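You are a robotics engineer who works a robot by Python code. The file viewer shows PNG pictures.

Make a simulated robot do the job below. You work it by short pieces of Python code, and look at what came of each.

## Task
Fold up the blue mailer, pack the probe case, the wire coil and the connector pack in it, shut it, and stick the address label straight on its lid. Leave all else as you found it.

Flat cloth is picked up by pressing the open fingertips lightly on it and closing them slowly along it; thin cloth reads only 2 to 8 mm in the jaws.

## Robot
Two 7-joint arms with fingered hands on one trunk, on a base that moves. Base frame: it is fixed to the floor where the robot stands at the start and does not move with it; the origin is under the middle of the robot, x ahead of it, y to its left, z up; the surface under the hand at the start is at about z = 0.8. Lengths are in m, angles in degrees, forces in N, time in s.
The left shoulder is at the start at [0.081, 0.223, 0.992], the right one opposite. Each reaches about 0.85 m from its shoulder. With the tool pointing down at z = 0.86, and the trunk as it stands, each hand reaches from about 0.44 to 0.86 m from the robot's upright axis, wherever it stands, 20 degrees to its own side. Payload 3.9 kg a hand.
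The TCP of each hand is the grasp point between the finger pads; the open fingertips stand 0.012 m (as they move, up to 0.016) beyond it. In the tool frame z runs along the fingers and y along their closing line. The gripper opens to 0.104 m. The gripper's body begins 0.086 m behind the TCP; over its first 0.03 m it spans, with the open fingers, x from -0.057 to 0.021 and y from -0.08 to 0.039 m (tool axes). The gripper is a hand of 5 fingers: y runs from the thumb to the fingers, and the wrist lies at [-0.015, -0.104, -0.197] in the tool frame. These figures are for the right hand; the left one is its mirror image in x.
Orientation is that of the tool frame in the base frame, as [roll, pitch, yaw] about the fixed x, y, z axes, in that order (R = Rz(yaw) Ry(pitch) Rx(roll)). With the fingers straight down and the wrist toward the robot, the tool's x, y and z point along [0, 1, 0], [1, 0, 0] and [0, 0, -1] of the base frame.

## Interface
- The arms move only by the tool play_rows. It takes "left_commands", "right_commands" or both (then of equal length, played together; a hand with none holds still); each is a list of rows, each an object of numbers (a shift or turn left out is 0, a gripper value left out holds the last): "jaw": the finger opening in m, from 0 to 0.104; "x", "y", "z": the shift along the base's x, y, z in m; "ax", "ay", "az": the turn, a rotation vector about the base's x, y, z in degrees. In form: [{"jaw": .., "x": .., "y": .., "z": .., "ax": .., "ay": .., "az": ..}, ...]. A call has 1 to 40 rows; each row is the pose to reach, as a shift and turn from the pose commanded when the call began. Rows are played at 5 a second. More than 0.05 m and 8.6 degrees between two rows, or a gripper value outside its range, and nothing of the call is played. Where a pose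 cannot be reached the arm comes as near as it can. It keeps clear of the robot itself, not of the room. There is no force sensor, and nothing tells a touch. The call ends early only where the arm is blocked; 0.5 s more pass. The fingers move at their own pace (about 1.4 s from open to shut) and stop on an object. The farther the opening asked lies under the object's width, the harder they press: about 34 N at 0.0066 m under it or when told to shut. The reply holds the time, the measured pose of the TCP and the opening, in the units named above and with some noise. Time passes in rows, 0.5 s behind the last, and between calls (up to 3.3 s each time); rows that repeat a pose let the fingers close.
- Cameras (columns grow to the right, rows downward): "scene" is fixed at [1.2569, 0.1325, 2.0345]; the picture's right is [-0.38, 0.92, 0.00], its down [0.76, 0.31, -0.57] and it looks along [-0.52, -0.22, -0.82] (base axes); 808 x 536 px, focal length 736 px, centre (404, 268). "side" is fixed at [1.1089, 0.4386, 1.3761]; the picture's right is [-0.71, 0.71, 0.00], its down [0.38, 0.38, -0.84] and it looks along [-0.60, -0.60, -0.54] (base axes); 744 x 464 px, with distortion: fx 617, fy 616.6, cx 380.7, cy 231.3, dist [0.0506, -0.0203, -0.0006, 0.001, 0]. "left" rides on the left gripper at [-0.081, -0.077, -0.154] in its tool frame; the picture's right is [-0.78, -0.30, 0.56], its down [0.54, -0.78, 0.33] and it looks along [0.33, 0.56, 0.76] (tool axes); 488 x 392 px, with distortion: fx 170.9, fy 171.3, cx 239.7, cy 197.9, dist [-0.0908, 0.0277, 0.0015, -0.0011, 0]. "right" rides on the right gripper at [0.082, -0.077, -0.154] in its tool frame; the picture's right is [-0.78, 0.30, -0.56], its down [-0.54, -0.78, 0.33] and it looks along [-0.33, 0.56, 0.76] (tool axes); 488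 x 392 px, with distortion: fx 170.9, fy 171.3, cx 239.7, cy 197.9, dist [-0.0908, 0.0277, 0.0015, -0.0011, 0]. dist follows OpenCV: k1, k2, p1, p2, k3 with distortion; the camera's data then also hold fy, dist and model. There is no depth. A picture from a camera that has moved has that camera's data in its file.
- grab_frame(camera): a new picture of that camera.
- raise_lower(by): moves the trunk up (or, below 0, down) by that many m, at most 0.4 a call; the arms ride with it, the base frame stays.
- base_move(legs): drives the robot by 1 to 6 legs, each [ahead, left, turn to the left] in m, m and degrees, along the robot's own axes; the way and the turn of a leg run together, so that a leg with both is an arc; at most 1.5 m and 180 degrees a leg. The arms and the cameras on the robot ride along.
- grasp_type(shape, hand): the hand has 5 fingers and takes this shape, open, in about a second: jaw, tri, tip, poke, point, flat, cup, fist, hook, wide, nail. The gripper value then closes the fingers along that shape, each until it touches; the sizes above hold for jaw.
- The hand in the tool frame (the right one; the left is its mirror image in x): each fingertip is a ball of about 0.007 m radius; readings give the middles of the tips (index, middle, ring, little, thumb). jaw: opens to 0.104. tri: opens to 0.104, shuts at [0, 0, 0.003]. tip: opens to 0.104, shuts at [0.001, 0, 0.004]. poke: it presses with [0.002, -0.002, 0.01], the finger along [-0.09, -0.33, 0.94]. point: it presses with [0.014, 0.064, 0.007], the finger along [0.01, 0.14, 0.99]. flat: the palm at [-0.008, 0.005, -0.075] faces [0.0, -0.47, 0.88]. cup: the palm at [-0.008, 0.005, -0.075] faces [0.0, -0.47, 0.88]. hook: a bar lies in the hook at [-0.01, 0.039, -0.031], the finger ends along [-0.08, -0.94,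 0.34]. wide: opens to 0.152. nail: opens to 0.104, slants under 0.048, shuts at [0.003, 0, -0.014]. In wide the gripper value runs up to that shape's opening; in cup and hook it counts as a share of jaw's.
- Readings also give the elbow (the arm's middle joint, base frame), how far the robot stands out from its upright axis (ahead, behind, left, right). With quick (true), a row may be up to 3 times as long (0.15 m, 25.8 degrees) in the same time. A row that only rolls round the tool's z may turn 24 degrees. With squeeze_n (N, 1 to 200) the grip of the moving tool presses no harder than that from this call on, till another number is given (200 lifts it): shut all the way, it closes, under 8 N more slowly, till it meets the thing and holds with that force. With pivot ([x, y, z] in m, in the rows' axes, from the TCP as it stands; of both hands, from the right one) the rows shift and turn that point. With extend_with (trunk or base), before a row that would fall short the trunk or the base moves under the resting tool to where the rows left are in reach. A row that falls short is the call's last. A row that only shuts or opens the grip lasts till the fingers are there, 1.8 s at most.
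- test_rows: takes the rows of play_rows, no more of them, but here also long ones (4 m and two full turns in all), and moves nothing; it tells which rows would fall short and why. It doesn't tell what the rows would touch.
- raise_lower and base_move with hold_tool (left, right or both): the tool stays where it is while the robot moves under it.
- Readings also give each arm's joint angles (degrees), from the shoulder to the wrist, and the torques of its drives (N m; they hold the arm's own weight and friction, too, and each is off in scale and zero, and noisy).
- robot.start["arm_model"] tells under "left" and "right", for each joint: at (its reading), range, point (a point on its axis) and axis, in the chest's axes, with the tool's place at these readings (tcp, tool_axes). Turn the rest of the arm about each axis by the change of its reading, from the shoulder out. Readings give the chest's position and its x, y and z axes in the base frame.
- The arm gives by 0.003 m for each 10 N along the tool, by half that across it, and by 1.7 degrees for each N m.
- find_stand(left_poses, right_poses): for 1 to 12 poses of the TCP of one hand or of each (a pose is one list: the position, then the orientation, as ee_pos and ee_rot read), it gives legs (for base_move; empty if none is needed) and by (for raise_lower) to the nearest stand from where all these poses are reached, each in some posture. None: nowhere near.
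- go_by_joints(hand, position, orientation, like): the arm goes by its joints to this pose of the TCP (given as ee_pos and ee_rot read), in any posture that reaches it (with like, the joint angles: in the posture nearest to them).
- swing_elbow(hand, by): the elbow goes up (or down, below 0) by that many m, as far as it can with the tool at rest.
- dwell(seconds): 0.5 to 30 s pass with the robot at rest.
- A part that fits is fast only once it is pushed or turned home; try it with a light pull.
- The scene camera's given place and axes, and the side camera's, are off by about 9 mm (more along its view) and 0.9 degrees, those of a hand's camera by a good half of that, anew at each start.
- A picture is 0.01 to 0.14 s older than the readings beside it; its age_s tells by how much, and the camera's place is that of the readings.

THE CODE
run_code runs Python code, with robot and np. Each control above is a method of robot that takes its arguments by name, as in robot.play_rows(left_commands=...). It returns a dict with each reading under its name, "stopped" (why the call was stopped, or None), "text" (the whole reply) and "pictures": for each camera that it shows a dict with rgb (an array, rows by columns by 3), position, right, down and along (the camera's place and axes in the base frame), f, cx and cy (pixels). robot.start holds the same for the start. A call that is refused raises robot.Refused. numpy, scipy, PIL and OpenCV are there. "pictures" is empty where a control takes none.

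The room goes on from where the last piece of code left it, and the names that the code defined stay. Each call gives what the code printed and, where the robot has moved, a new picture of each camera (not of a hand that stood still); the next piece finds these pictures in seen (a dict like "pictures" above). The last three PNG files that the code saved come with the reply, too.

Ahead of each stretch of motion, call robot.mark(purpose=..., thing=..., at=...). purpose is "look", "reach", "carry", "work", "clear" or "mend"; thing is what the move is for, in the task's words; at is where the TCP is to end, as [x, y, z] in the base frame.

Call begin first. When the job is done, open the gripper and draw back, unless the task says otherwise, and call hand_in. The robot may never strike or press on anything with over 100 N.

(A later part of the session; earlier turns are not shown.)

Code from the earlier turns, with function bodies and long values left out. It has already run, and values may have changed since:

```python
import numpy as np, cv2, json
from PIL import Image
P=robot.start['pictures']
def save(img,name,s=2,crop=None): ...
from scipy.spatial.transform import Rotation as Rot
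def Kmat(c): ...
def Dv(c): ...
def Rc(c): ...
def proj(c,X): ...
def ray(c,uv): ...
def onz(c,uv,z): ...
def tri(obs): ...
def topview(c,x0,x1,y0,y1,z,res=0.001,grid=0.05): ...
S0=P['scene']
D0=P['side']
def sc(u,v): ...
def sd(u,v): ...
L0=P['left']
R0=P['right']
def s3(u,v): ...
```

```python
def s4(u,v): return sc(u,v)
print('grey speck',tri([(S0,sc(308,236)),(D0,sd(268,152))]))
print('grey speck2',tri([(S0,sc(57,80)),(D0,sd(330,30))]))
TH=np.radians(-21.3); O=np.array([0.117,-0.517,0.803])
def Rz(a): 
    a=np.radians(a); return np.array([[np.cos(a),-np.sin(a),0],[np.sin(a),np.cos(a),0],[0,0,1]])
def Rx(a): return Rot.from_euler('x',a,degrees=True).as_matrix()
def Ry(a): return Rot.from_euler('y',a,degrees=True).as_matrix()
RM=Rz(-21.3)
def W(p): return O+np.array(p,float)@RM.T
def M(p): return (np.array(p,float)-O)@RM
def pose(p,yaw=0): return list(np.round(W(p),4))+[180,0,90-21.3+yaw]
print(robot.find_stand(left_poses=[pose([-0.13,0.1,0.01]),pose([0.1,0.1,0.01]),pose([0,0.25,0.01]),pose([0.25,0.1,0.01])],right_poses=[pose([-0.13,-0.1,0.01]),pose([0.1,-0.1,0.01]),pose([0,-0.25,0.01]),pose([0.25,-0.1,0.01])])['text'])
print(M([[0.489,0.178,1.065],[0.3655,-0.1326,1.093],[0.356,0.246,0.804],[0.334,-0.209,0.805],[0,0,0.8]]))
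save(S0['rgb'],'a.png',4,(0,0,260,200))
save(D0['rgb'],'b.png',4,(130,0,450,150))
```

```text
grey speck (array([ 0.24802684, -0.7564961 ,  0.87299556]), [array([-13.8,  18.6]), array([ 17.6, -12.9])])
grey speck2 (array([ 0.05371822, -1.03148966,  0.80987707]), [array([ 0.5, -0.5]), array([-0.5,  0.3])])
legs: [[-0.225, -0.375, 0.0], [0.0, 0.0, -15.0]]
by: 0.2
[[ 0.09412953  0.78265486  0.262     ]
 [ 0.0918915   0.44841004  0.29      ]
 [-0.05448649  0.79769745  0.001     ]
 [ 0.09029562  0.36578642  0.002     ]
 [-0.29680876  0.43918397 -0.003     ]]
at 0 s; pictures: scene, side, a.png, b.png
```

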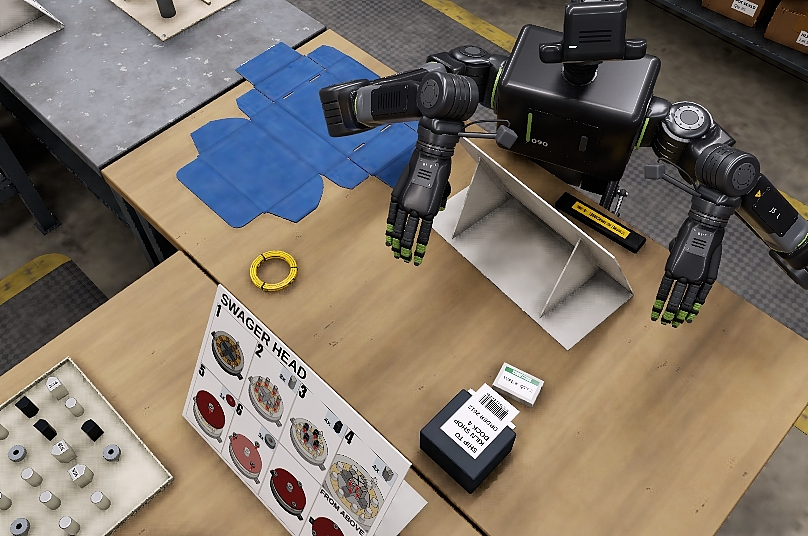

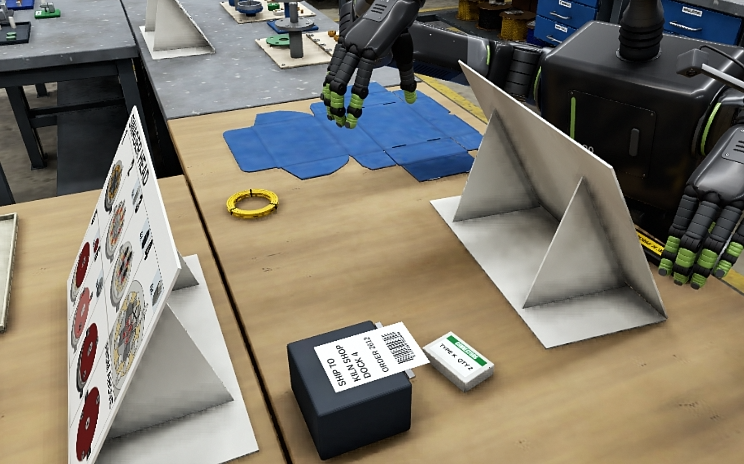

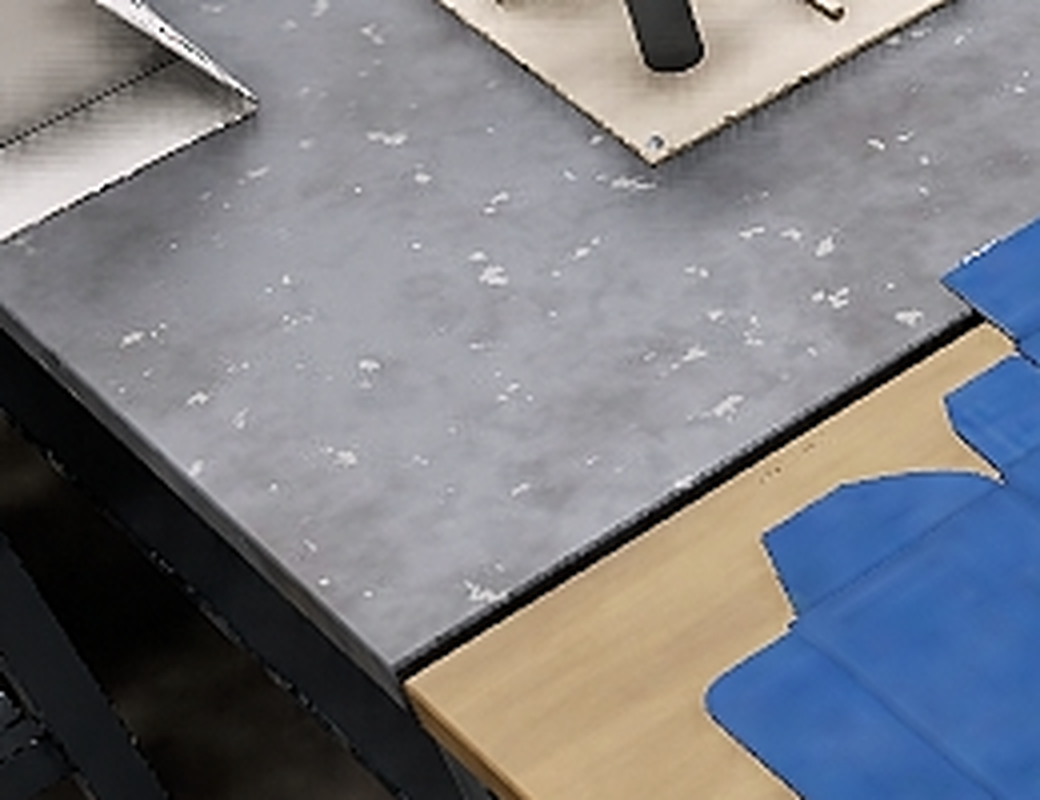

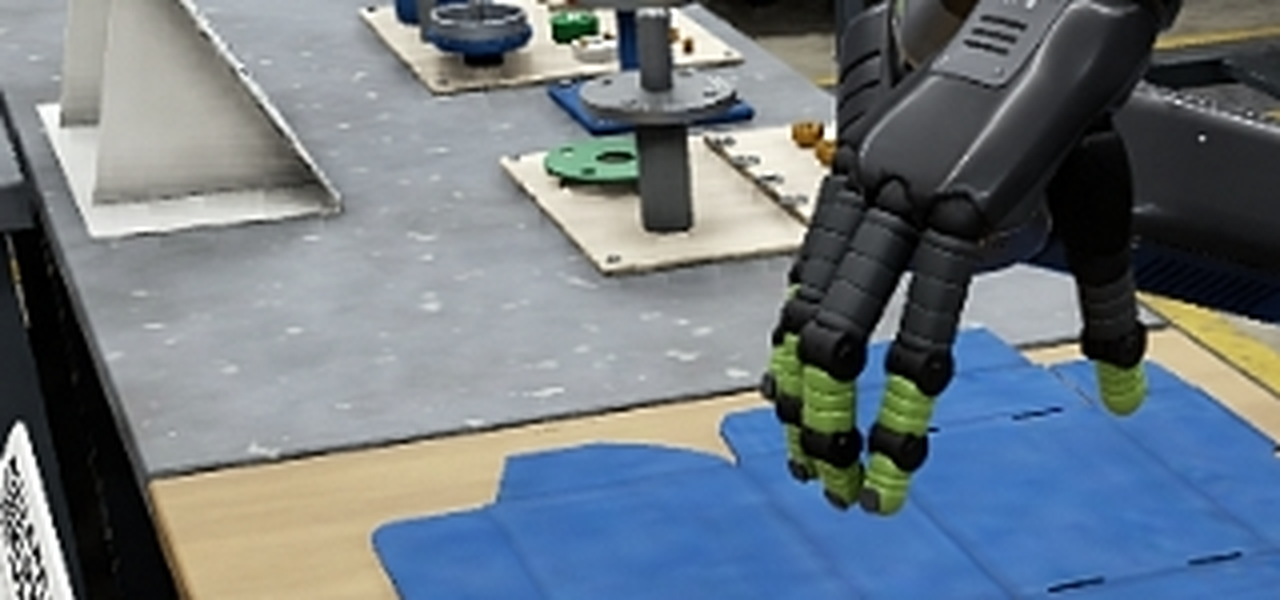

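```python
card=np.array([[0.489,0.178,1.065],[0.30,-0.19,1.07],[0.17,-0.125,0.805],[0.356,0.246,0.804]])
for dz in (0.12,0.2):
  for (bx,by,h) in [(-0.25,0,0),(-0.3,-0.05,0),(-0.35,-0.1,0),(-0.3,-0.1,0),(-0.35,-0.05,-10),(-0.4,-0.2,0),(-0.35,-0.2,0)]:
    c=dict(L0); R=Rz(h); c['position']=R@L0['position']+[bx,by,dz]
    for k in('right','down','along'): c[k]=R@L0[k]
    print(dz,bx,by,h,np.round(proj(c,card)).tolist())
```

```text
0.12 -0.25 0 0 [[246.0, 93.0], [-1000.0, -1000.0], [553.0, 169.0], [289.0, 200.0]]
0.12 -0.3 -0.05 0 [[222.0, 100.0], [-1000.0, -1000.0], [460.0, 168.0], [268.0, 196.0]]
0.12 -0.35 -0.1 0 [[204.0, 105.0], [449.0, -54.0], [409.0, 166.0], [251.0, 193.0]]
0.12 -0.3 -0.1 0 [[207.0, 114.0], [521.0, -79.0], [430.0, 183.0], [256.0, 205.0]]
0.12 -0.35 -0.05 -10 [[182.0, 139.0], [368.0, 14.0], [389.0, 175.0], [241.0, 218.0]]
0.12 -0.4 -0.2 0 [[177.0, 121.0], [330.0, 31.0], [353.0, 176.0], [225.0, 197.0]]
0.12 -0.35 -0.2 0 [[178.0, 130.0], [351.0, 38.0], [366.0, 191.0], [228.0, 208.0]]
0.2 -0.25 0 0 [[263.0, 119.0], [-1000.0, -1000.0], [503.0, 189.0], [297.0, 208.0]]
0.2 -0.3 -0.05 0 [[241.0, 122.0], [518.0, -10.0], [442.0, 185.0], [278.0, 204.0]]
0.2 -0.35 -0.1 0 [[223.0, 124.0], [413.0, 37.0], [402.0, 181.0], [261.0, 200.0]]
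0.2 -0.3 -0.1 0 [[227.0, 134.0], [447.0, 42.0], [419.0, 196.0], [266.0, 211.0]]
0.2 -0.35 -0.05 -10 [[204.0, 155.0], [365.0, 67.0], [385.0, 188.0], [252.0, 223.0]]
0.2 -0.4 -0.2 0 [[197.0, 137.0], [336.0, 73.0], [354.0, 188.0], [237.0, 204.0]]
0.2 -0.35 -0.2 0 [[199.0, 146.0], [353.0, 83.0], [365.0, 201.0], [241.0, 214.0]]
at 0 s; pictures: none, as the robot has not moved
```

```python
LOG=[]
def brief(r):
    print('t',r.get('time'),'stopped:',r['stopped'])
    for h in('left','right'):
        print(h,r[h+'_ee_pos'],'M',np.round(M(r[h+'_ee_pos']),4).tolist(),r[h+'_ee_rot'],'w',r[h+'_grip_width'],r[h+'_shape'],'q',r[h+'_joint angles'],'elbM',np.round(M(r[h+'_elbow']),3).tolist())
    print('base',r['robot x, y, heading'],'chest',r['chest position'],r['trunk travel left (down, up)'])
robot.mark(purpose='reach',thing='blue mailer',at=[0.13,-0.23,1.19])
r=robot.raise_lower(by=0.2); brief(r)
r=robot.base_move(legs=[[-0.32,-0.12,0]]); brief(r); print(r['text'])
```

```text
t 3.1 stopped: None
left [0.4573, 0.2698, 1.1867] M [0.0312, 0.8567, 0.3837] [-180.0, 0.1, 90.1] w 0.1034 jaw q [76.7, 49.0, -34.1, 112.3, 64.2, -111.5, 42.4] elbM [-0.246, 0.956, 0.367]
right [0.5665, -0.1224, 1.2752] M [0.2755, 0.5309, 0.4722] [179.8, 0.1, 90.2] w 0.1035 jaw q [113.1, 25.8, -75.2, 75.9, -105.3, 94.3, -132.4] elbM [0.104, 0.223, 0.522]
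base [0.001, -0.001, -0.1] chest [-0.0224, 0.0003, 1.2102] [-0.325, 0.066]
t 6.0 stopped: None
left [0.1466, 0.1456, 1.1887] M [-0.2131, 0.6281, 0.3857] [179.9, -0.6, 89.9] w 0.1034 jaw q [76.2, 52.4, -30.7, 118.9, 68.0, -113.7, 45.6] elbM [-0.509, 0.738, 0.369]
right [0.252, -0.2487, 1.2782] M [0.0283, 0.299, 0.4752] [-180.0, 0.1, 89.6] w 0.1036 jaw q [115.1, 28.0, -73.9, 83.8, -104.1, 97.7, -127.1] elbM [-0.151, -0.023, 0.535]
base [-0.3144, -0.1202, -0.2] chest [-0.3015, -0.1271, 1.2135] [-0.324, 0.068]
time: 6.0
left_ee_pos: [0.1466, 0.1456, 1.1887]
left_ee_rot: [179.9, -0.6, 89.9]
left_grip_width: 0.1034
left_shape: jaw
left_fingertips: [[-0.0057, 0.0586, 0.0032], [0.011, 0.0593, 0.0048], [0.0277, 0.0602, 0.0], [0.043, 0.0569, -0.0189], [0.0004, -0.0591, 0.0024]]
left_joint angles: [76.2, 52.4, -30.7, 118.9, 68.0, -113.7, 45.6]
left_joint torques: [9.68, 2.2, 4.76, -0.09, -0.58, 0.46, -0.03]
left_elbow: [-0.0892, 0.3555, 1.1722]
right_ee_pos: [0.252, -0.2487, 1.2782]
right_ee_rot: [-180.0, 0.1, 89.6]
right_grip_width: 0.1036
right_shape: jaw
right_fingertips: [[0.0059, 0.0573, 0.0024], [-0.0116, 0.0594, 0.0041], [-0.0274, 0.0586, -0.0008], [-0.0428, 0.057, -0.0191], [-0.0003, -0.0587, 0.002]]
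right_joint angles: [115.1, 28.0, -73.9, 83.8, -104.1, 97.7, -127.1]
right_joint torques: [17.71, -3.12, 6.46, 0.53, -0.19, -0.34, -0.06]
right_elbow: [-0.0315, -0.4833, 1.3379]
trunk travel left (down, up): [-0.324, 0.068]
robot x, y, heading: [-0.3144, -0.1202, -0.2]
stands out: [0.643, 0.334, 0.55, 0.443]
chest position: [-0.3015, -0.1271, 1.2135]
chest axes: [[0.9988, -0.0029, -0.0487], [0.0032, 1.0, 0.0059], [0.0487, -0.0061, 0.9988]]
at 6 s; pictures: scene, right, left, side
```

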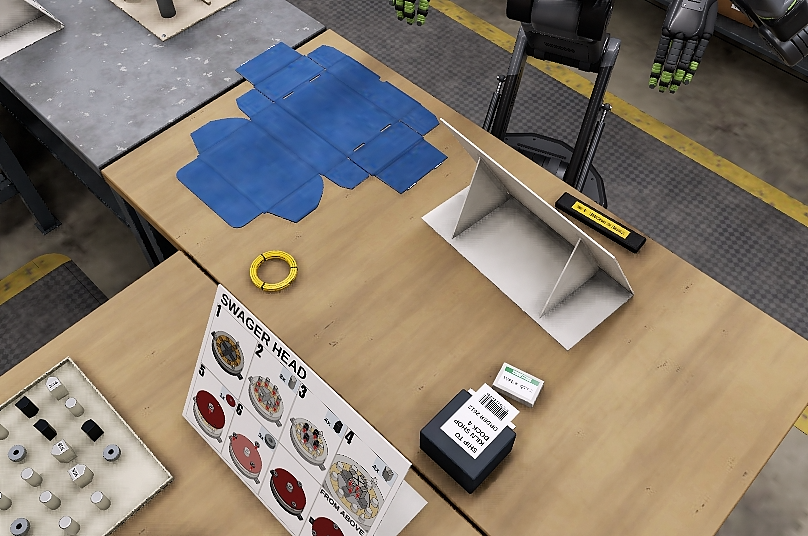

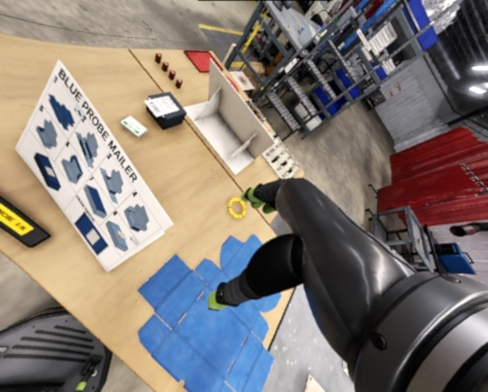

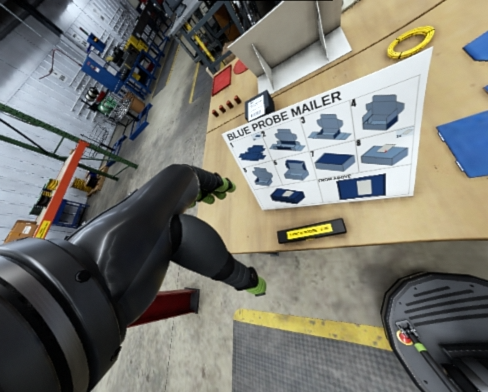

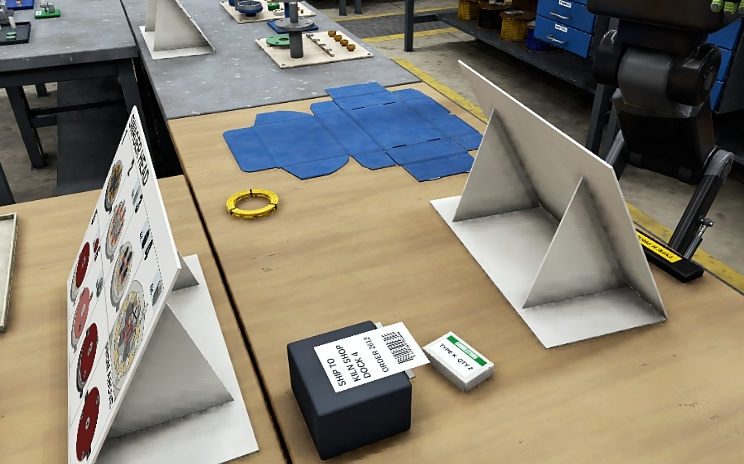

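```python
def grab(cam,n=1):
    ims=[]
    for i in range(n):
        c=robot.grab_frame(camera=cam)['pictures'][cam]; ims.append(c['rgb'].astype(float))
    c=dict(c); c['rgb']=np.clip(np.mean(ims,0)+.5,0,255).astype(np.uint8); return c
S1=grab('scene',4);D1=grab('side',4);L1=grab('left',6);R1=grab('right',6)
def rectify(c,corners,w,h,m=0.05):
    d=ray(c,corners)@Rc(c).T; n=(d[:,:2]/d[:,2:]).astype(np.float32)
    H=cv2.getPerspectiveTransform(np.float32([[0,0],[w,0],[w,h],[0,h]]),n)
    X,Y=np.meshgrid(np.arange(w),np.arange(h)); p=np.stack([X.ravel(),Y.ravel(),np.ones(X.size)],1)@H.T
    p=p/p[:,2:]; uv=proj(c,c['position']+p@Rc(c)).reshape(h,w,2).astype(np.float32)
    return cv2.remap(c['rgb'],uv[...,0],uv[...,1],cv2.INTER_LANCZOS4)
Image.fromarray(rectify(L1,[(221,134),(433,46),(414,196),(262,209)],1260,890)).save('a.png')
Image.fromarray(rectify(R1,[(58,59),(172,224),(108,271),(15,149)],1260,890)).save('b.png')
save(S1['rgb'],'c.png',5,(165,25,465,240))
```

```text
at 6 s; pictures: a.png, b.png, c.png
```

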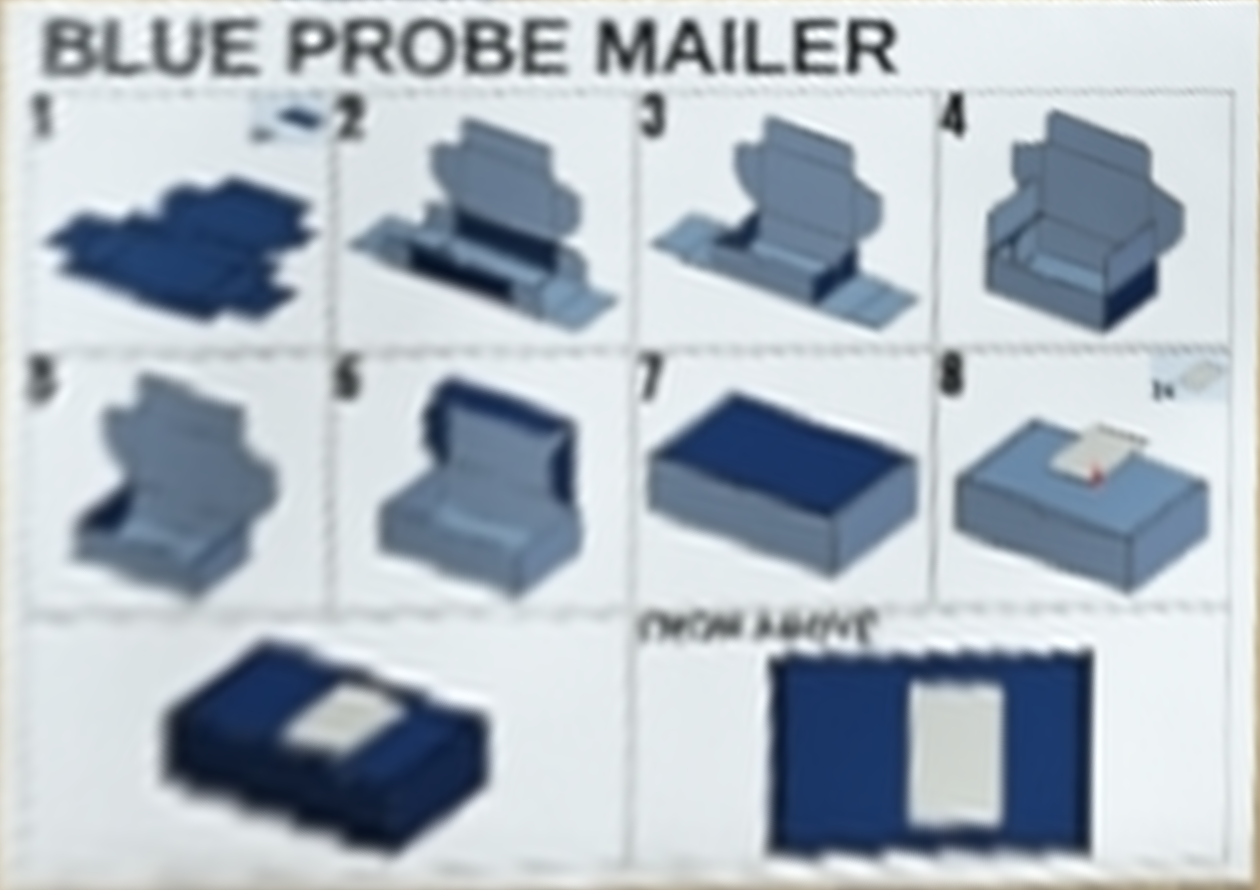

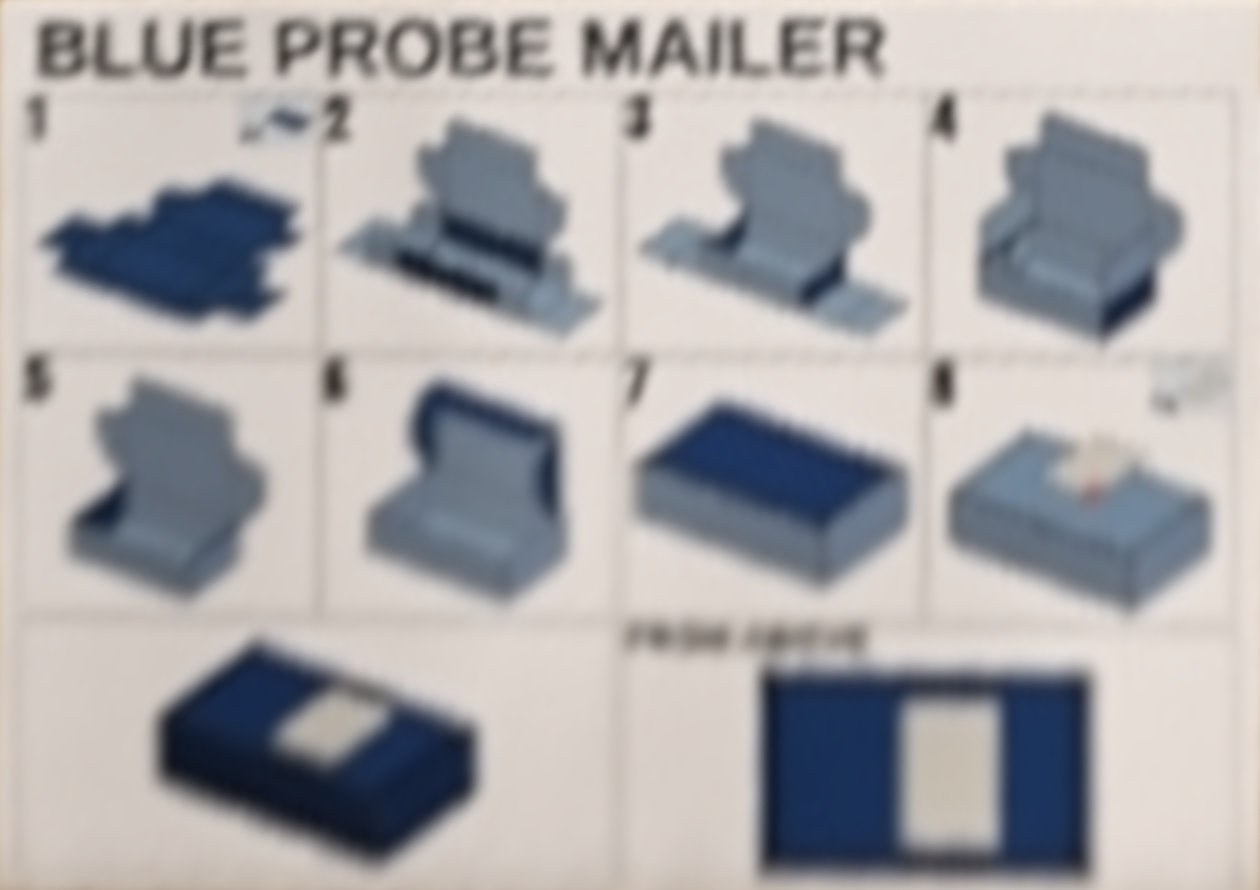

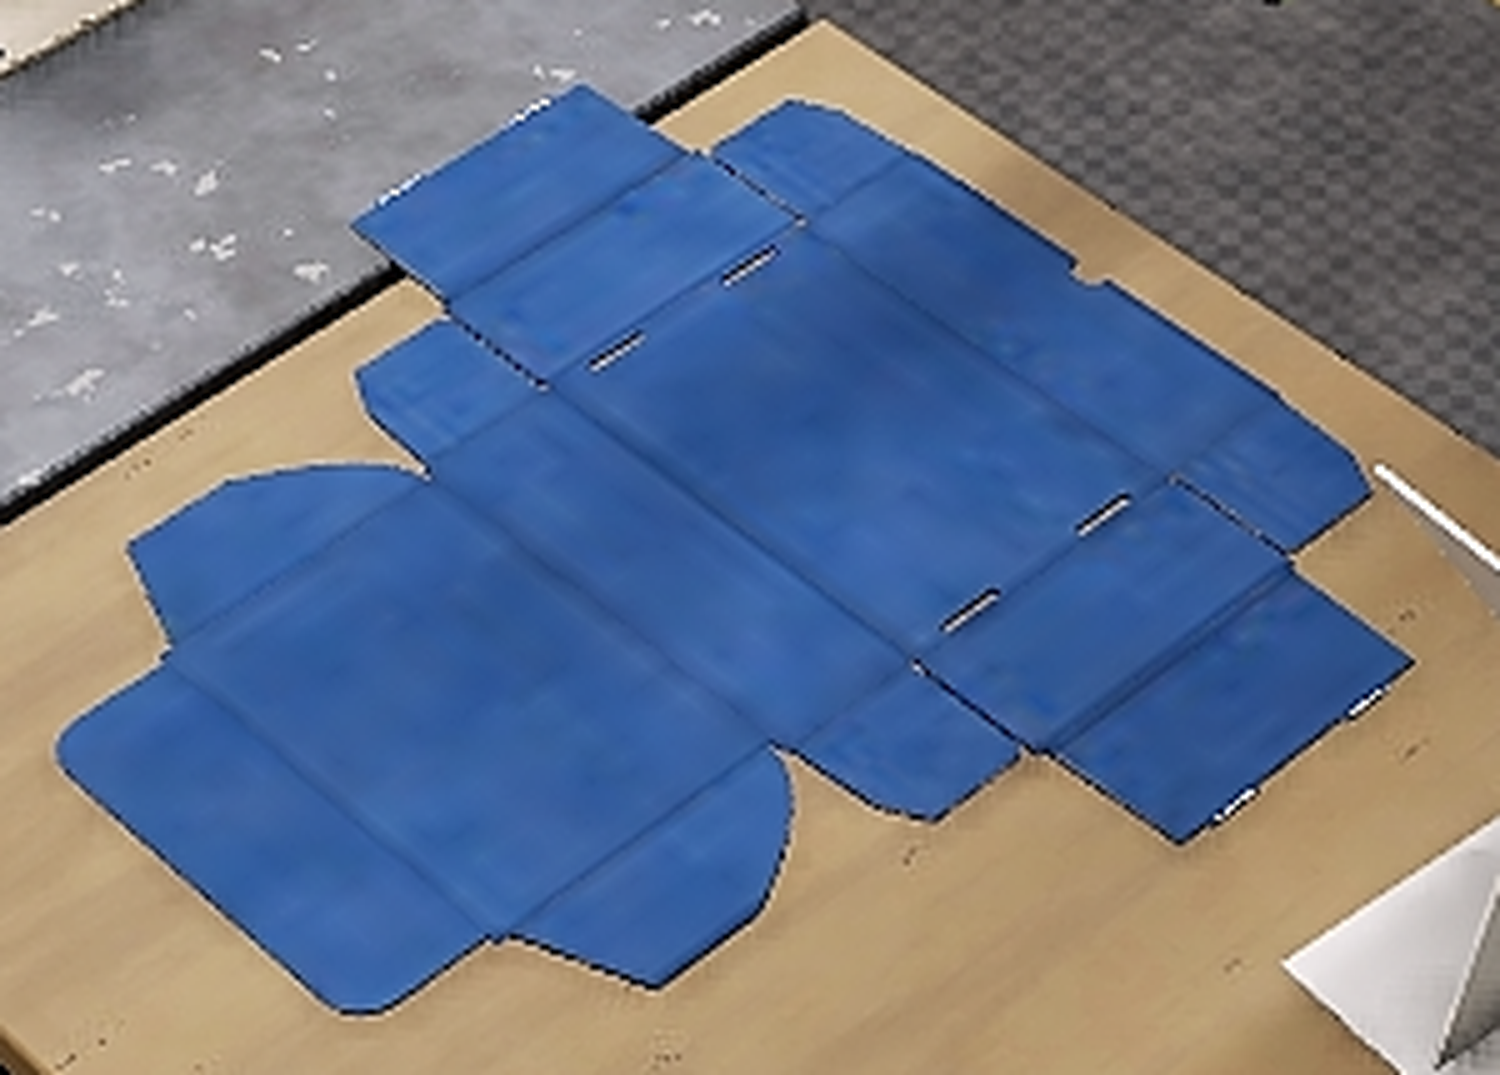

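```python
def mview(c,u0,u1,v0,v1,z,res=0.0006,grid=0.05):
    us=np.arange(u1,u0,-res); vs=np.arange(v1,v0,-res)
    U,V=np.meshgrid(us,vs,indexing='ij')
    uv=proj(c,W(np.stack([U.ravel(),V.ravel(),np.full(U.size,z)],1))).reshape(*U.shape,2).astype(np.float32)
    im=cv2.remap(c['rgb'],uv[...,0],uv[...,1],cv2.INTER_CUBIC)
    if grid:
        for x in np.arange(np.ceil(u0/grid)*grid,u1,grid):
            r=int(round((u1-x)/res)); cv2.putText(im,'%.2f'%x,(2,r+4),0,0.45,(255,0,0),1)
            for y in np.arange(np.ceil(v0/grid)*grid,v1,grid):
                cv2.circle(im,(int(round((v1-y)/res)),r),2,(255,0,0),-1)
        for y in np.arange(np.ceil(v0/grid)*grid,v1,grid):
            q=int(round((v1-y)/res)); cv2.putText(im,'%.2f'%y,(q-18,14),0,0.45,(255,0,0),1)
    return im
Image.fromarray(mview(S1,-0.22,0.42,-0.32,0.32,0.003,0.0005)).save('a.png')
Image.fromarray(mview(R1,-0.22,0.42,-0.32,0.32,0.003,0.0005)).save('b.png')
```

```text
at 6 s; pictures: a.png, b.png
```

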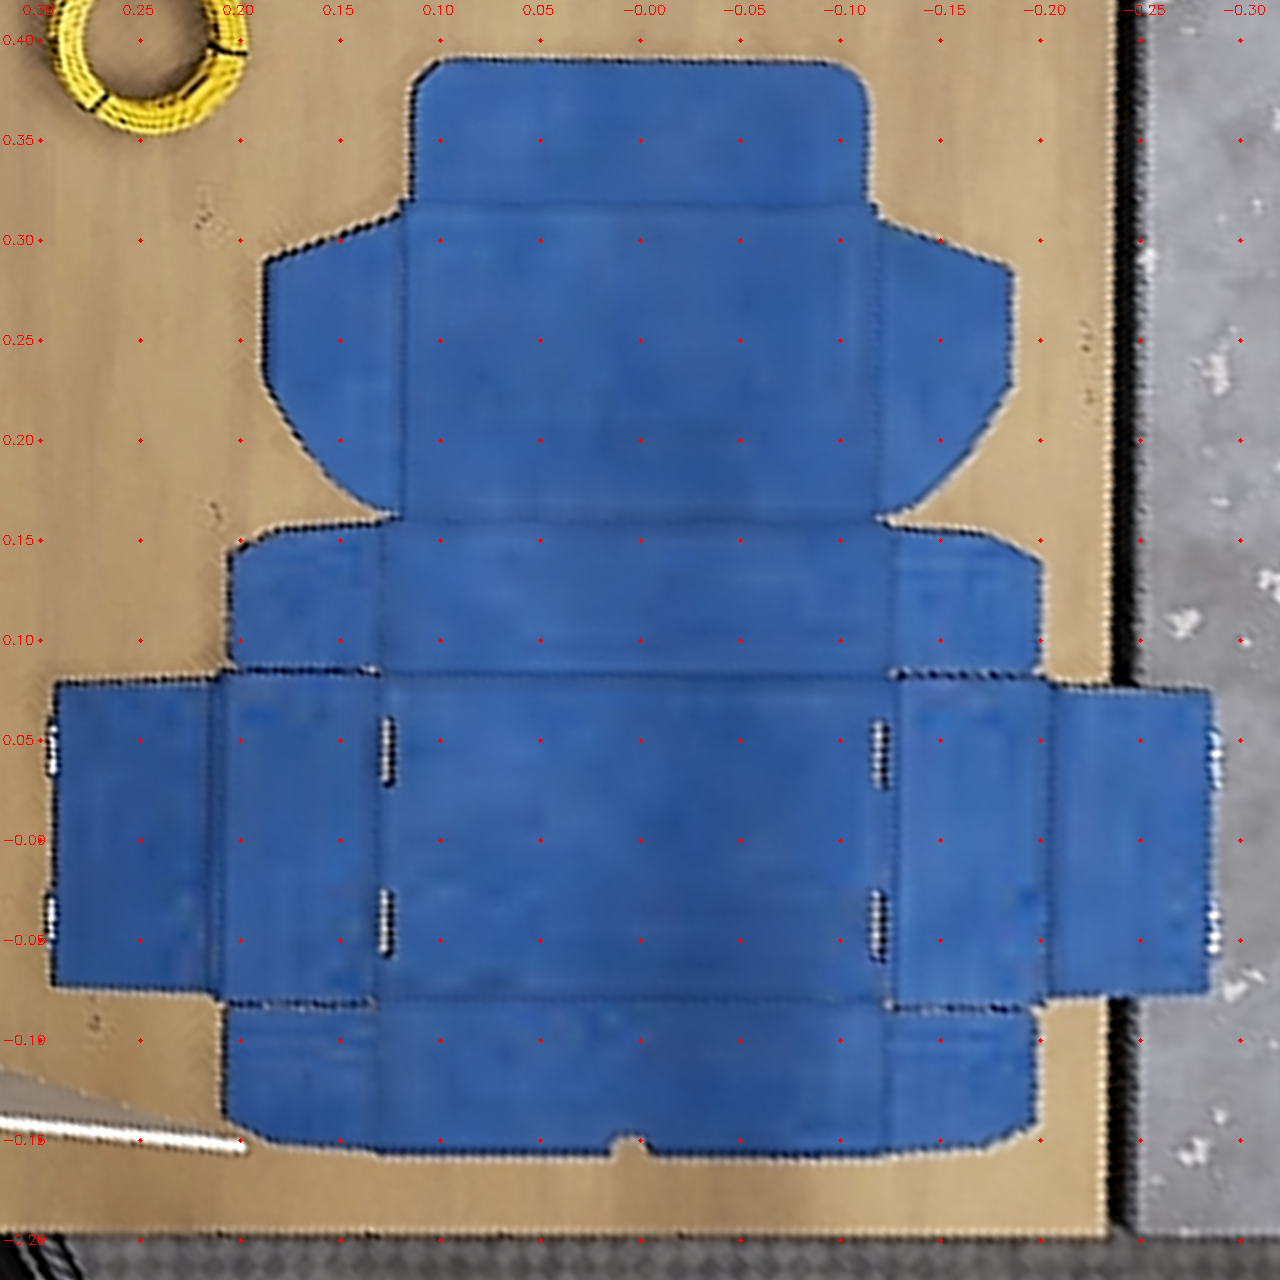

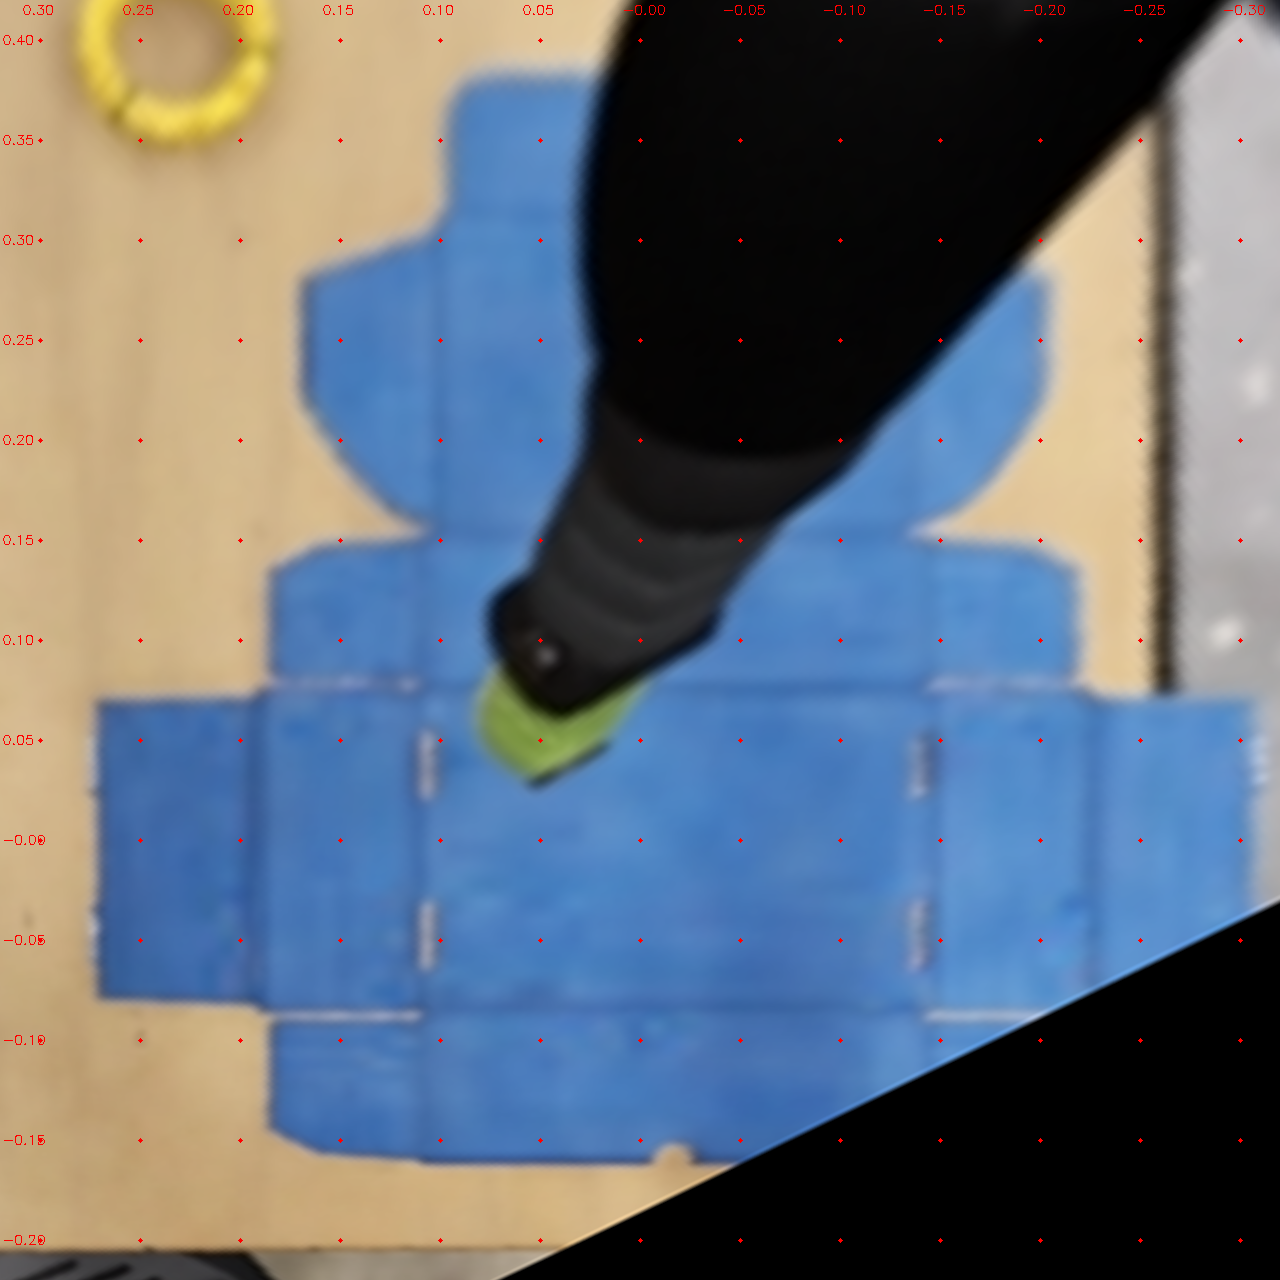

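```python
from scipy.optimize import least_squares
AM=robot.start['arm_model']
def fk_chest(h,q,full=False):
    a=AM[h]; R=np.eye(3); t=np.zeros(3); pts=[];axs=[]
    for i in range(7):
        p=np.array(a['point'][i]); ax=np.array(a['axis'][i]); ax=ax/np.linalg.norm(ax)
        pts.append(R@p+t); axs.append(R@ax)
        Ri=Rot.from_rotvec(ax*np.radians(q[i]-a['at'][i])).as_matrix()
        t=R@(p-Ri@p)+t; R=R@Ri
    T=np.array(a['tool_axes']).T
    u,s,vt=np.linalg.svd(T);T=u@vt
    if full: return R@np.array(a['tcp'])+t,R@T,np.array(pts),np.array(axs)
    return R@np.array(a['tcp'])+t,R@T
cp=np.array(r['chest position']);CA=np.array(r['chest axes']).T
for h in('left','right'):
    p,R,pts,_=fk_chest(h,r[h+'_joint angles'],True); print(cp+CA@p,r[h+'_ee_pos'],Rot.from_matrix(CA@R).as_euler('xyz',degrees=True),cp+CA@pts[3],r[h+'_elbow'])
    print(np.round((pts-p)@R,3))
def ik(h,pc,Rc_,q0,w=0.002):
    rg=np.array(AM[h]['range']); q0=np.clip(q0,rg[:,0]+1,rg[:,1]-1)
    def f(q):
        p,R=fk_chest(h,q); return np.r_[(p-pc)*100,Rot.from_matrix(R@Rc_.T).as_rotvec()*30,(q-q0)*w]
    s=least_squares(f,q0,bounds=(rg[:,0],rg[:,1]))
    return s.x,np.linalg.norm(s.fun[:3])/100,np.degrees(np.linalg.norm(s.fun[3:6])/30)
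R0T=np.array([[0,1,0],[1,0,0],[0,0,-1.]]).T
def TR(yaw=0,pitch=0,roll=0):
    # tool orientation in M: yaw about z; pitch>0 swings the fingers' z toward the tool's +y (forward); roll about tool y
    return Rz(yaw)@R0T@Rx(-pitch)@Ry(roll)
print(TR(0,30))
qn={'left':np.array([76,52,-31,119,68,-113,45.]),'right':np.array([76,52,-31,119,-68,113,-45.])}
print(fk_chest('right',qn['right'])[0],fk_chest('left',qn['left'])[0])
```

```text
[0.14392243 0.14580944 1.19144985] [0.1466, 0.1456, 1.1887] [179.83958451  -0.56594132  90.0059    ] [-0.05842835  0.34800886  1.1727096 ] [-0.0892, 0.3555, 1.1722]
[[-0.12  -0.408 -0.024]
 [-0.051 -0.407 -0.023]
 [ 0.027 -0.35  -0.006]
 [ 0.202 -0.202  0.02 ]
 [ 0.15  -0.16  -0.052]
 [ 0.015 -0.104 -0.197]
 [ 0.015 -0.071 -0.153]]
[ 0.24940254 -0.24770967  1.27854136] [0.252, -0.2487, 1.2782] [ 1.79922074e+02 -4.00405869e-02  8.97496553e+01] [ 0.00821375 -0.48954413  1.32849486] [-0.0315, -0.4833, 1.3379]
[[-0.036 -0.514  0.067]
 [-0.106 -0.514  0.067]
 [-0.152 -0.434  0.035]
 [-0.243 -0.24  -0.05 ]
 [-0.178 -0.186 -0.101]
 [-0.015 -0.104 -0.197]
 [-0.015 -0.071 -0.153]]
[[ 0.         0.8660254  0.5      ]
 [ 1.         0.         0.       ]
 [ 0.         0.5       -0.8660254]]
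[ 0.34712834 -0.16824974 -0.00212366] [ 0.44669184  0.26929339 -0.0040674 ]
at 6 s; pictures: none, as the robot has not moved
```

```python
qn={'left':np.array([60,30,-31,90,68,-90,45.]),'right':np.array([60,30,-31,90,68-180,90,45.-180])}
import itertools
def reach(h,pM,RMt,stand=(-0.55,0),zc=1.21,pitch=3,q0=None):
    C=Ry(-pitch); c=np.array([stand[0],stand[1],zc-O[2]])
    return ik(h,C.T@(np.array(pM)-c),C.T@RMt,qn[h] if q0 is None else q0)
for yaw in(-90,-45,0,45,90,135):
    print('yaw',yaw)
    for u in(-0.16,0,0.16,0.3):
        s=''
        for v in(0.29,0.13,0,-0.13,-0.29):
            q,e,a=reach('right',[u,v,0.01],TR(yaw))
            s+=' | '+('%s'%np.round(q).astype(int).tolist() if e<0.002 and a<1 else 'x %.0f %.0f'%(e*1000,a)).ljust(36)
        print(u,s)
```

```text
yaw -90
-0.16  | x 116 17                             | x 16 2                               | [64, -3, -100, 79, -114, 115, -4]    | [63, 20, -98, 99, -120, 115, -7]     | [48, 46, -80, 110, -138, 115, -29]  
0  | x 147 21                             | x 59 8                               | [63, -23, -81, 18, -141, 100, -47]   | [50, 3, -60, 57, -163, 115, -52]     | [45, 23, -52, 70, -164, 111, -63]   
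0.16  | x 206 28                             | x 131 18                             | x 86 12                              | x 56 8                               | x 39 5                              
0.3  | x 277 34                             | x 212 26                             | x 174 22                             | x 148 18                             | x 135 16                            
yaw -45
-0.16  | x 83 12                              | [47, -17, -86, 71, -161, 115, -55]   | [54, 6, -95, 99, -149, 115, -46]     | [41, 29, -80, 116, -164, 115, -62]   | [29, 56, -65, 123, -164, 96, -73]   
0  | x 107 15                             | x 14 2                               | [52, -2, -74, 65, -164, 99, -76]     | [47, 19, -69, 83, -164, 98, -81]     | [38, 37, -53, 90, -164, 88, -95]    
0.16  | x 166 20                             | x 85 10                              | x 38 5                               | x 7 1                                | [62, 12, -61, 27, -157, 61, -110]   
0.3  | x 243 25                             | x 173 18                             | x 133 14                             | x 107 11                             | x 98 9                              
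yaw 0
-0.16  | x 33 5                               | [50, -3, -92, 92, -164, 94, -87]     | [51, 20, -93, 113, -164, 92, -86]    | [57, 44, -100, 125, -164, 78, -86]   | [7, 66, -42, 124, -159, 59, -120]   
0  | x 60 7                               | [52, -9, -76, 59, -164, 74, -109]    | [46, 12, -69, 82, -164, 76, -116]    | [37, 28, -56, 93, -161, 72, -127]    | [30, 46, -44, 93, -147, 59, -143]   
0.16  | x 129 12                             | x 48 5                               | x 5 1                                | [58, 8, -58, 38, -148, 50, -148]     | [56, 22, -50, 38, -135, 46, -168]   
0.3  | x 216 17                             | x 148 12                             | x 111 9                              | x 90 8                               | x 89 8                              
yaw 45
-0.16  | [45, -20, -82, 64, -158, 62, -139]   | [39, 8, -76, 98, -158, 70, -143]     | [32, 28, -67, 114, -153, 66, -152]   | [24, 49, -56, 119, -140, 56, -165]   | [93, 71, -139, 113, -114, 13, -172] 
0  | x 33 3                               | [50, -2, -67, 62, -141, 54, -167]    | [47, 19, -65, 79, -133, 54, -172]    | [69, 39, -99, 85, -108, 32, -172]    | x 20 7                              
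0.16  | x 119 10                             | x 56 9                               | x 39 9                               | x 42 11                              | x 59 17                             
0.3  | x 213 18                             | x 151 18                             | x 123 19                             | x 113 21                             | x 121 26                            
yaw 90
-0.16  | x 20 6                               | x 7 2                                | [98, 10, -147, 100, -153, -6, -120]  | x 22 7                               | x 67 17                             
0  | x 71 18                              | x 14 6                               | x 7 5                                | x 13 8                               | x 28 8                              
0.16  | x 142 30                             | x 87 15                              | x 62 13                              | x 54 12                              | x 68 13                             
0.3  | x 234 26                             | x 182 23                             | x 157 21                             | x 148 21                             | x 157 23                            
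yaw 135
-0.16  | x 67 13                              | x 26 7                               | x 43 13                              | x 73 24                              | x 85 28                             
0  | x 104 20                             | x 52 18                              | x 29 21                              | x 7 24                               | x 17 26                             
0.16  | x 180 29                             | x 129 27                             | x 103 27                             | x 94 28                              | x 102 30                            
0.3  | x 267 37                             | x 217 35                             | x 193 35                             | x 182 35                             | x 188 38
at 6 s; pictures: none, as the robot has not moved
```

```python
qn['right']=qn['left'].copy()
for pitch in (0,):
 for yaw in(-45,0,45,90,135,180):
    print('yaw',yaw)
    for u in(-0.16,0,0.16):
        s=''
        for v in(0.29,0.13,0,-0.13,-0.29):
            q,e,a=reach('right',[u,v,0.01],TR(yaw,pitch),stand=(-0.5,0))
            s+=' | '+('%s'%np.round(q).astype(int).tolist() if e<0.002 and a<1 else 'x %.0f %.0f'%(e*1000,a)).ljust(34)
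        print(u,s)
```

```text
yaw -45
-0.16  | x 83 12                            | x 6 1                              | [60, 4, -105, 106, 42, -115, 150]  | [53, 29, -99, 123, 27, -115, 138]  | [8, 54, -48, 131, 6, -100, 100]   
0  | x 96 13                            | [55, -23, -83, 45, 22, -98, 113]   | [45, 1, -71, 78, 9, -107, 105]     | [38, 20, -62, 95, 8, -105, 97]     | [29, 41, -49, 102, 13, -93, 87]   
0.16  | x 144 18                           | x 59 8                             | x 8 1                              | [57, 4, -64, 46, 16, -80, 87]      | [51, 23, -56, 56, 18, -75, 76]    
yaw 0
-0.16  | x 32 5                             | [37, -3, -87, 99, 3, -102, 87]     | [29, 19, -78, 120, -1, -101, 79]   | [17, 41, -63, 132, 2, -88, 70]     | [6, 74, -51, 132, 12, -57, 73]    
0  | x 47 6                             | [47, -6, -76, 72, 11, -82, 74]     | [40, 14, -68, 93, 11, -83, 67]     | [32, 32, -57, 104, 16, -76, 57]    | [23, 52, -42, 104, 30, -61, 43]   
0.16  | x 103 11                           | x 17 2                             | [55, 0, -64, 47, 22, -59, 51]      | [50, 17, -57, 62, 27, -59, 41]     | [46, 32, -49, 62, 39, -53, 23]    
yaw 45
-0.16  | [43, -19, -86, 73, 18, -68, 48]    | [36, 8, -80, 106, 17, -74, 43]     | [28, 30, -70, 122, 21, -70, 33]    | [19, 53, -57, 128, 33, -56, 22]    | [20, 81, -61, 121, 63, -26, -3]   
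0  | x 14 2                             | [46, 3, -70, 76, 33, -59, 22]      | [41, 22, -63, 91, 40, -59, 14]     | [34, 38, -53, 97, 52, -56, -1]     | [24, 51, -34, 91, 72, -56, -29]   
0.16  | x 89 8                             | x 17 2                             | [56, 1, -52, 37, 57, -49, -23]     | [52, 15, -46, 46, 63, -55, -33]    | [53, 24, -34, 35, 71, -61, -57]   
yaw 90
-0.16  | [45, -18, -77, 64, 53, -57, -17]   | [41, 10, -74, 96, 55, -62, -16]    | [34, 31, -65, 110, 62, -64, -26]   | [22, 48, -49, 114, 75, -65, -45]   | [0, 54, -13, 106, 88, -79, -73]   
0  | x 31 4                             | [48, -4, -57, 56, 66, -65, -49]    | [43, 15, -52, 72, 72, -71, -53]    | [38, 28, -42, 77, 78, -78, -64]    | [35, 38, -30, 68, 84, -87, -83]   
0.16  | x 114 12                           | x 57 7                             | x 32 4                             | x 25 3                             | x 38 5                            
yaw 135
-0.16  | x 22 3                             | [42, -2, -65, 75, 75, -85, -71]    | [38, 18, -60, 92, 80, -90, -75]    | [31, 35, -50, 100, 85, -95, -85]   | [22, 51, -36, 95, 90, -101, -106] 
0  | x 78 10                            | x 13 2                             | [54, -1, -50, 41, 75, -96, -104]   | [50, 16, -47, 52, 79, -102, -109]  | [51, 28, -44, 45, 79, -108, -126] 
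0.16  | x 157 20                           | x 104 14                           | x 78 11                            | x 67 10                            | x 74 11                           
yaw 180
-0.16  | x 72 10                            | [49, -17, -69, 51, 76, -106, -114] | [46, 7, -68, 79, 81, -110, -111]   | [42, 27, -64, 92, 84, -113, -117]  | [38, 47, -58, 95, 84, -114, -136] 
0  | x 122 17                           | x 50 7                             | x 11 2                             | [59, 5, -62, 36, 71, -114, -151]   | [59, 23, -65, 41, 73, -115, -164] 
0.16  | x 193 27                           | x 135 19                           | x 103 15                           | x 85 12                            | x 83 12
at 6 s; pictures: none, as the robot has not moved
```

```python
def leg_to(r,uM,vM,hM=0):
    x,y,h=r['robot x, y, heading']; t=W([uM,vM,0])[:2]-[x,y]
    d=(Rz(-h)[:2,:2]@t); th=np.radians(np.degrees(np.arctan2(RM[1,0],RM[0,0]))+hM-h)
    if abs(th)>1e-3:
        V=np.array([[np.sin(th),-(1-np.cos(th))],[1-np.cos(th),np.sin(th)]])/th; d=np.linalg.solve(V,d)
    return [float(d[0]),float(d[1]),float(np.degrees(th))]
lg=leg_to(r,-0.49,-0.01); print(lg)
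robot.mark(purpose='reach',thing='blue mailer',at=[0.14,-0.70,1.28])
r=robot.base_move(legs=[lg]); brief(r); print(M([*r['robot x, y, heading'][:2],0]))
```

```text
[0.014375201175965056, -0.23078690191198384, -21.1]
t 8.5 stopped: None
left [0.1815, -0.2658, 1.1881] M [-0.0312, 0.2575, 0.3851] [179.9, -0.7, 68.7] w 0.1034 jaw q [76.7, 51.1, -32.0, 118.2, 66.9, -114.1, 45.6] elbM [-0.261, 0.462, 0.368]
right [0.1374, -0.6714, 1.2766] M [0.0751, -0.1364, 0.4736] [-180.0, 0.1, 68.4] w 0.1036 jaw q [114.6, 28.6, -74.0, 83.0, -104.1, 97.0, -128.3] elbM [-0.204, -0.378, 0.528]
base [-0.344, -0.3472, -21.4] chest [-0.3379, -0.3523, 1.2132] [-0.324, 0.068]
[-0.49118971 -0.00925765 -0.803     ]
at 9 s; pictures: scene, right, left, side
```

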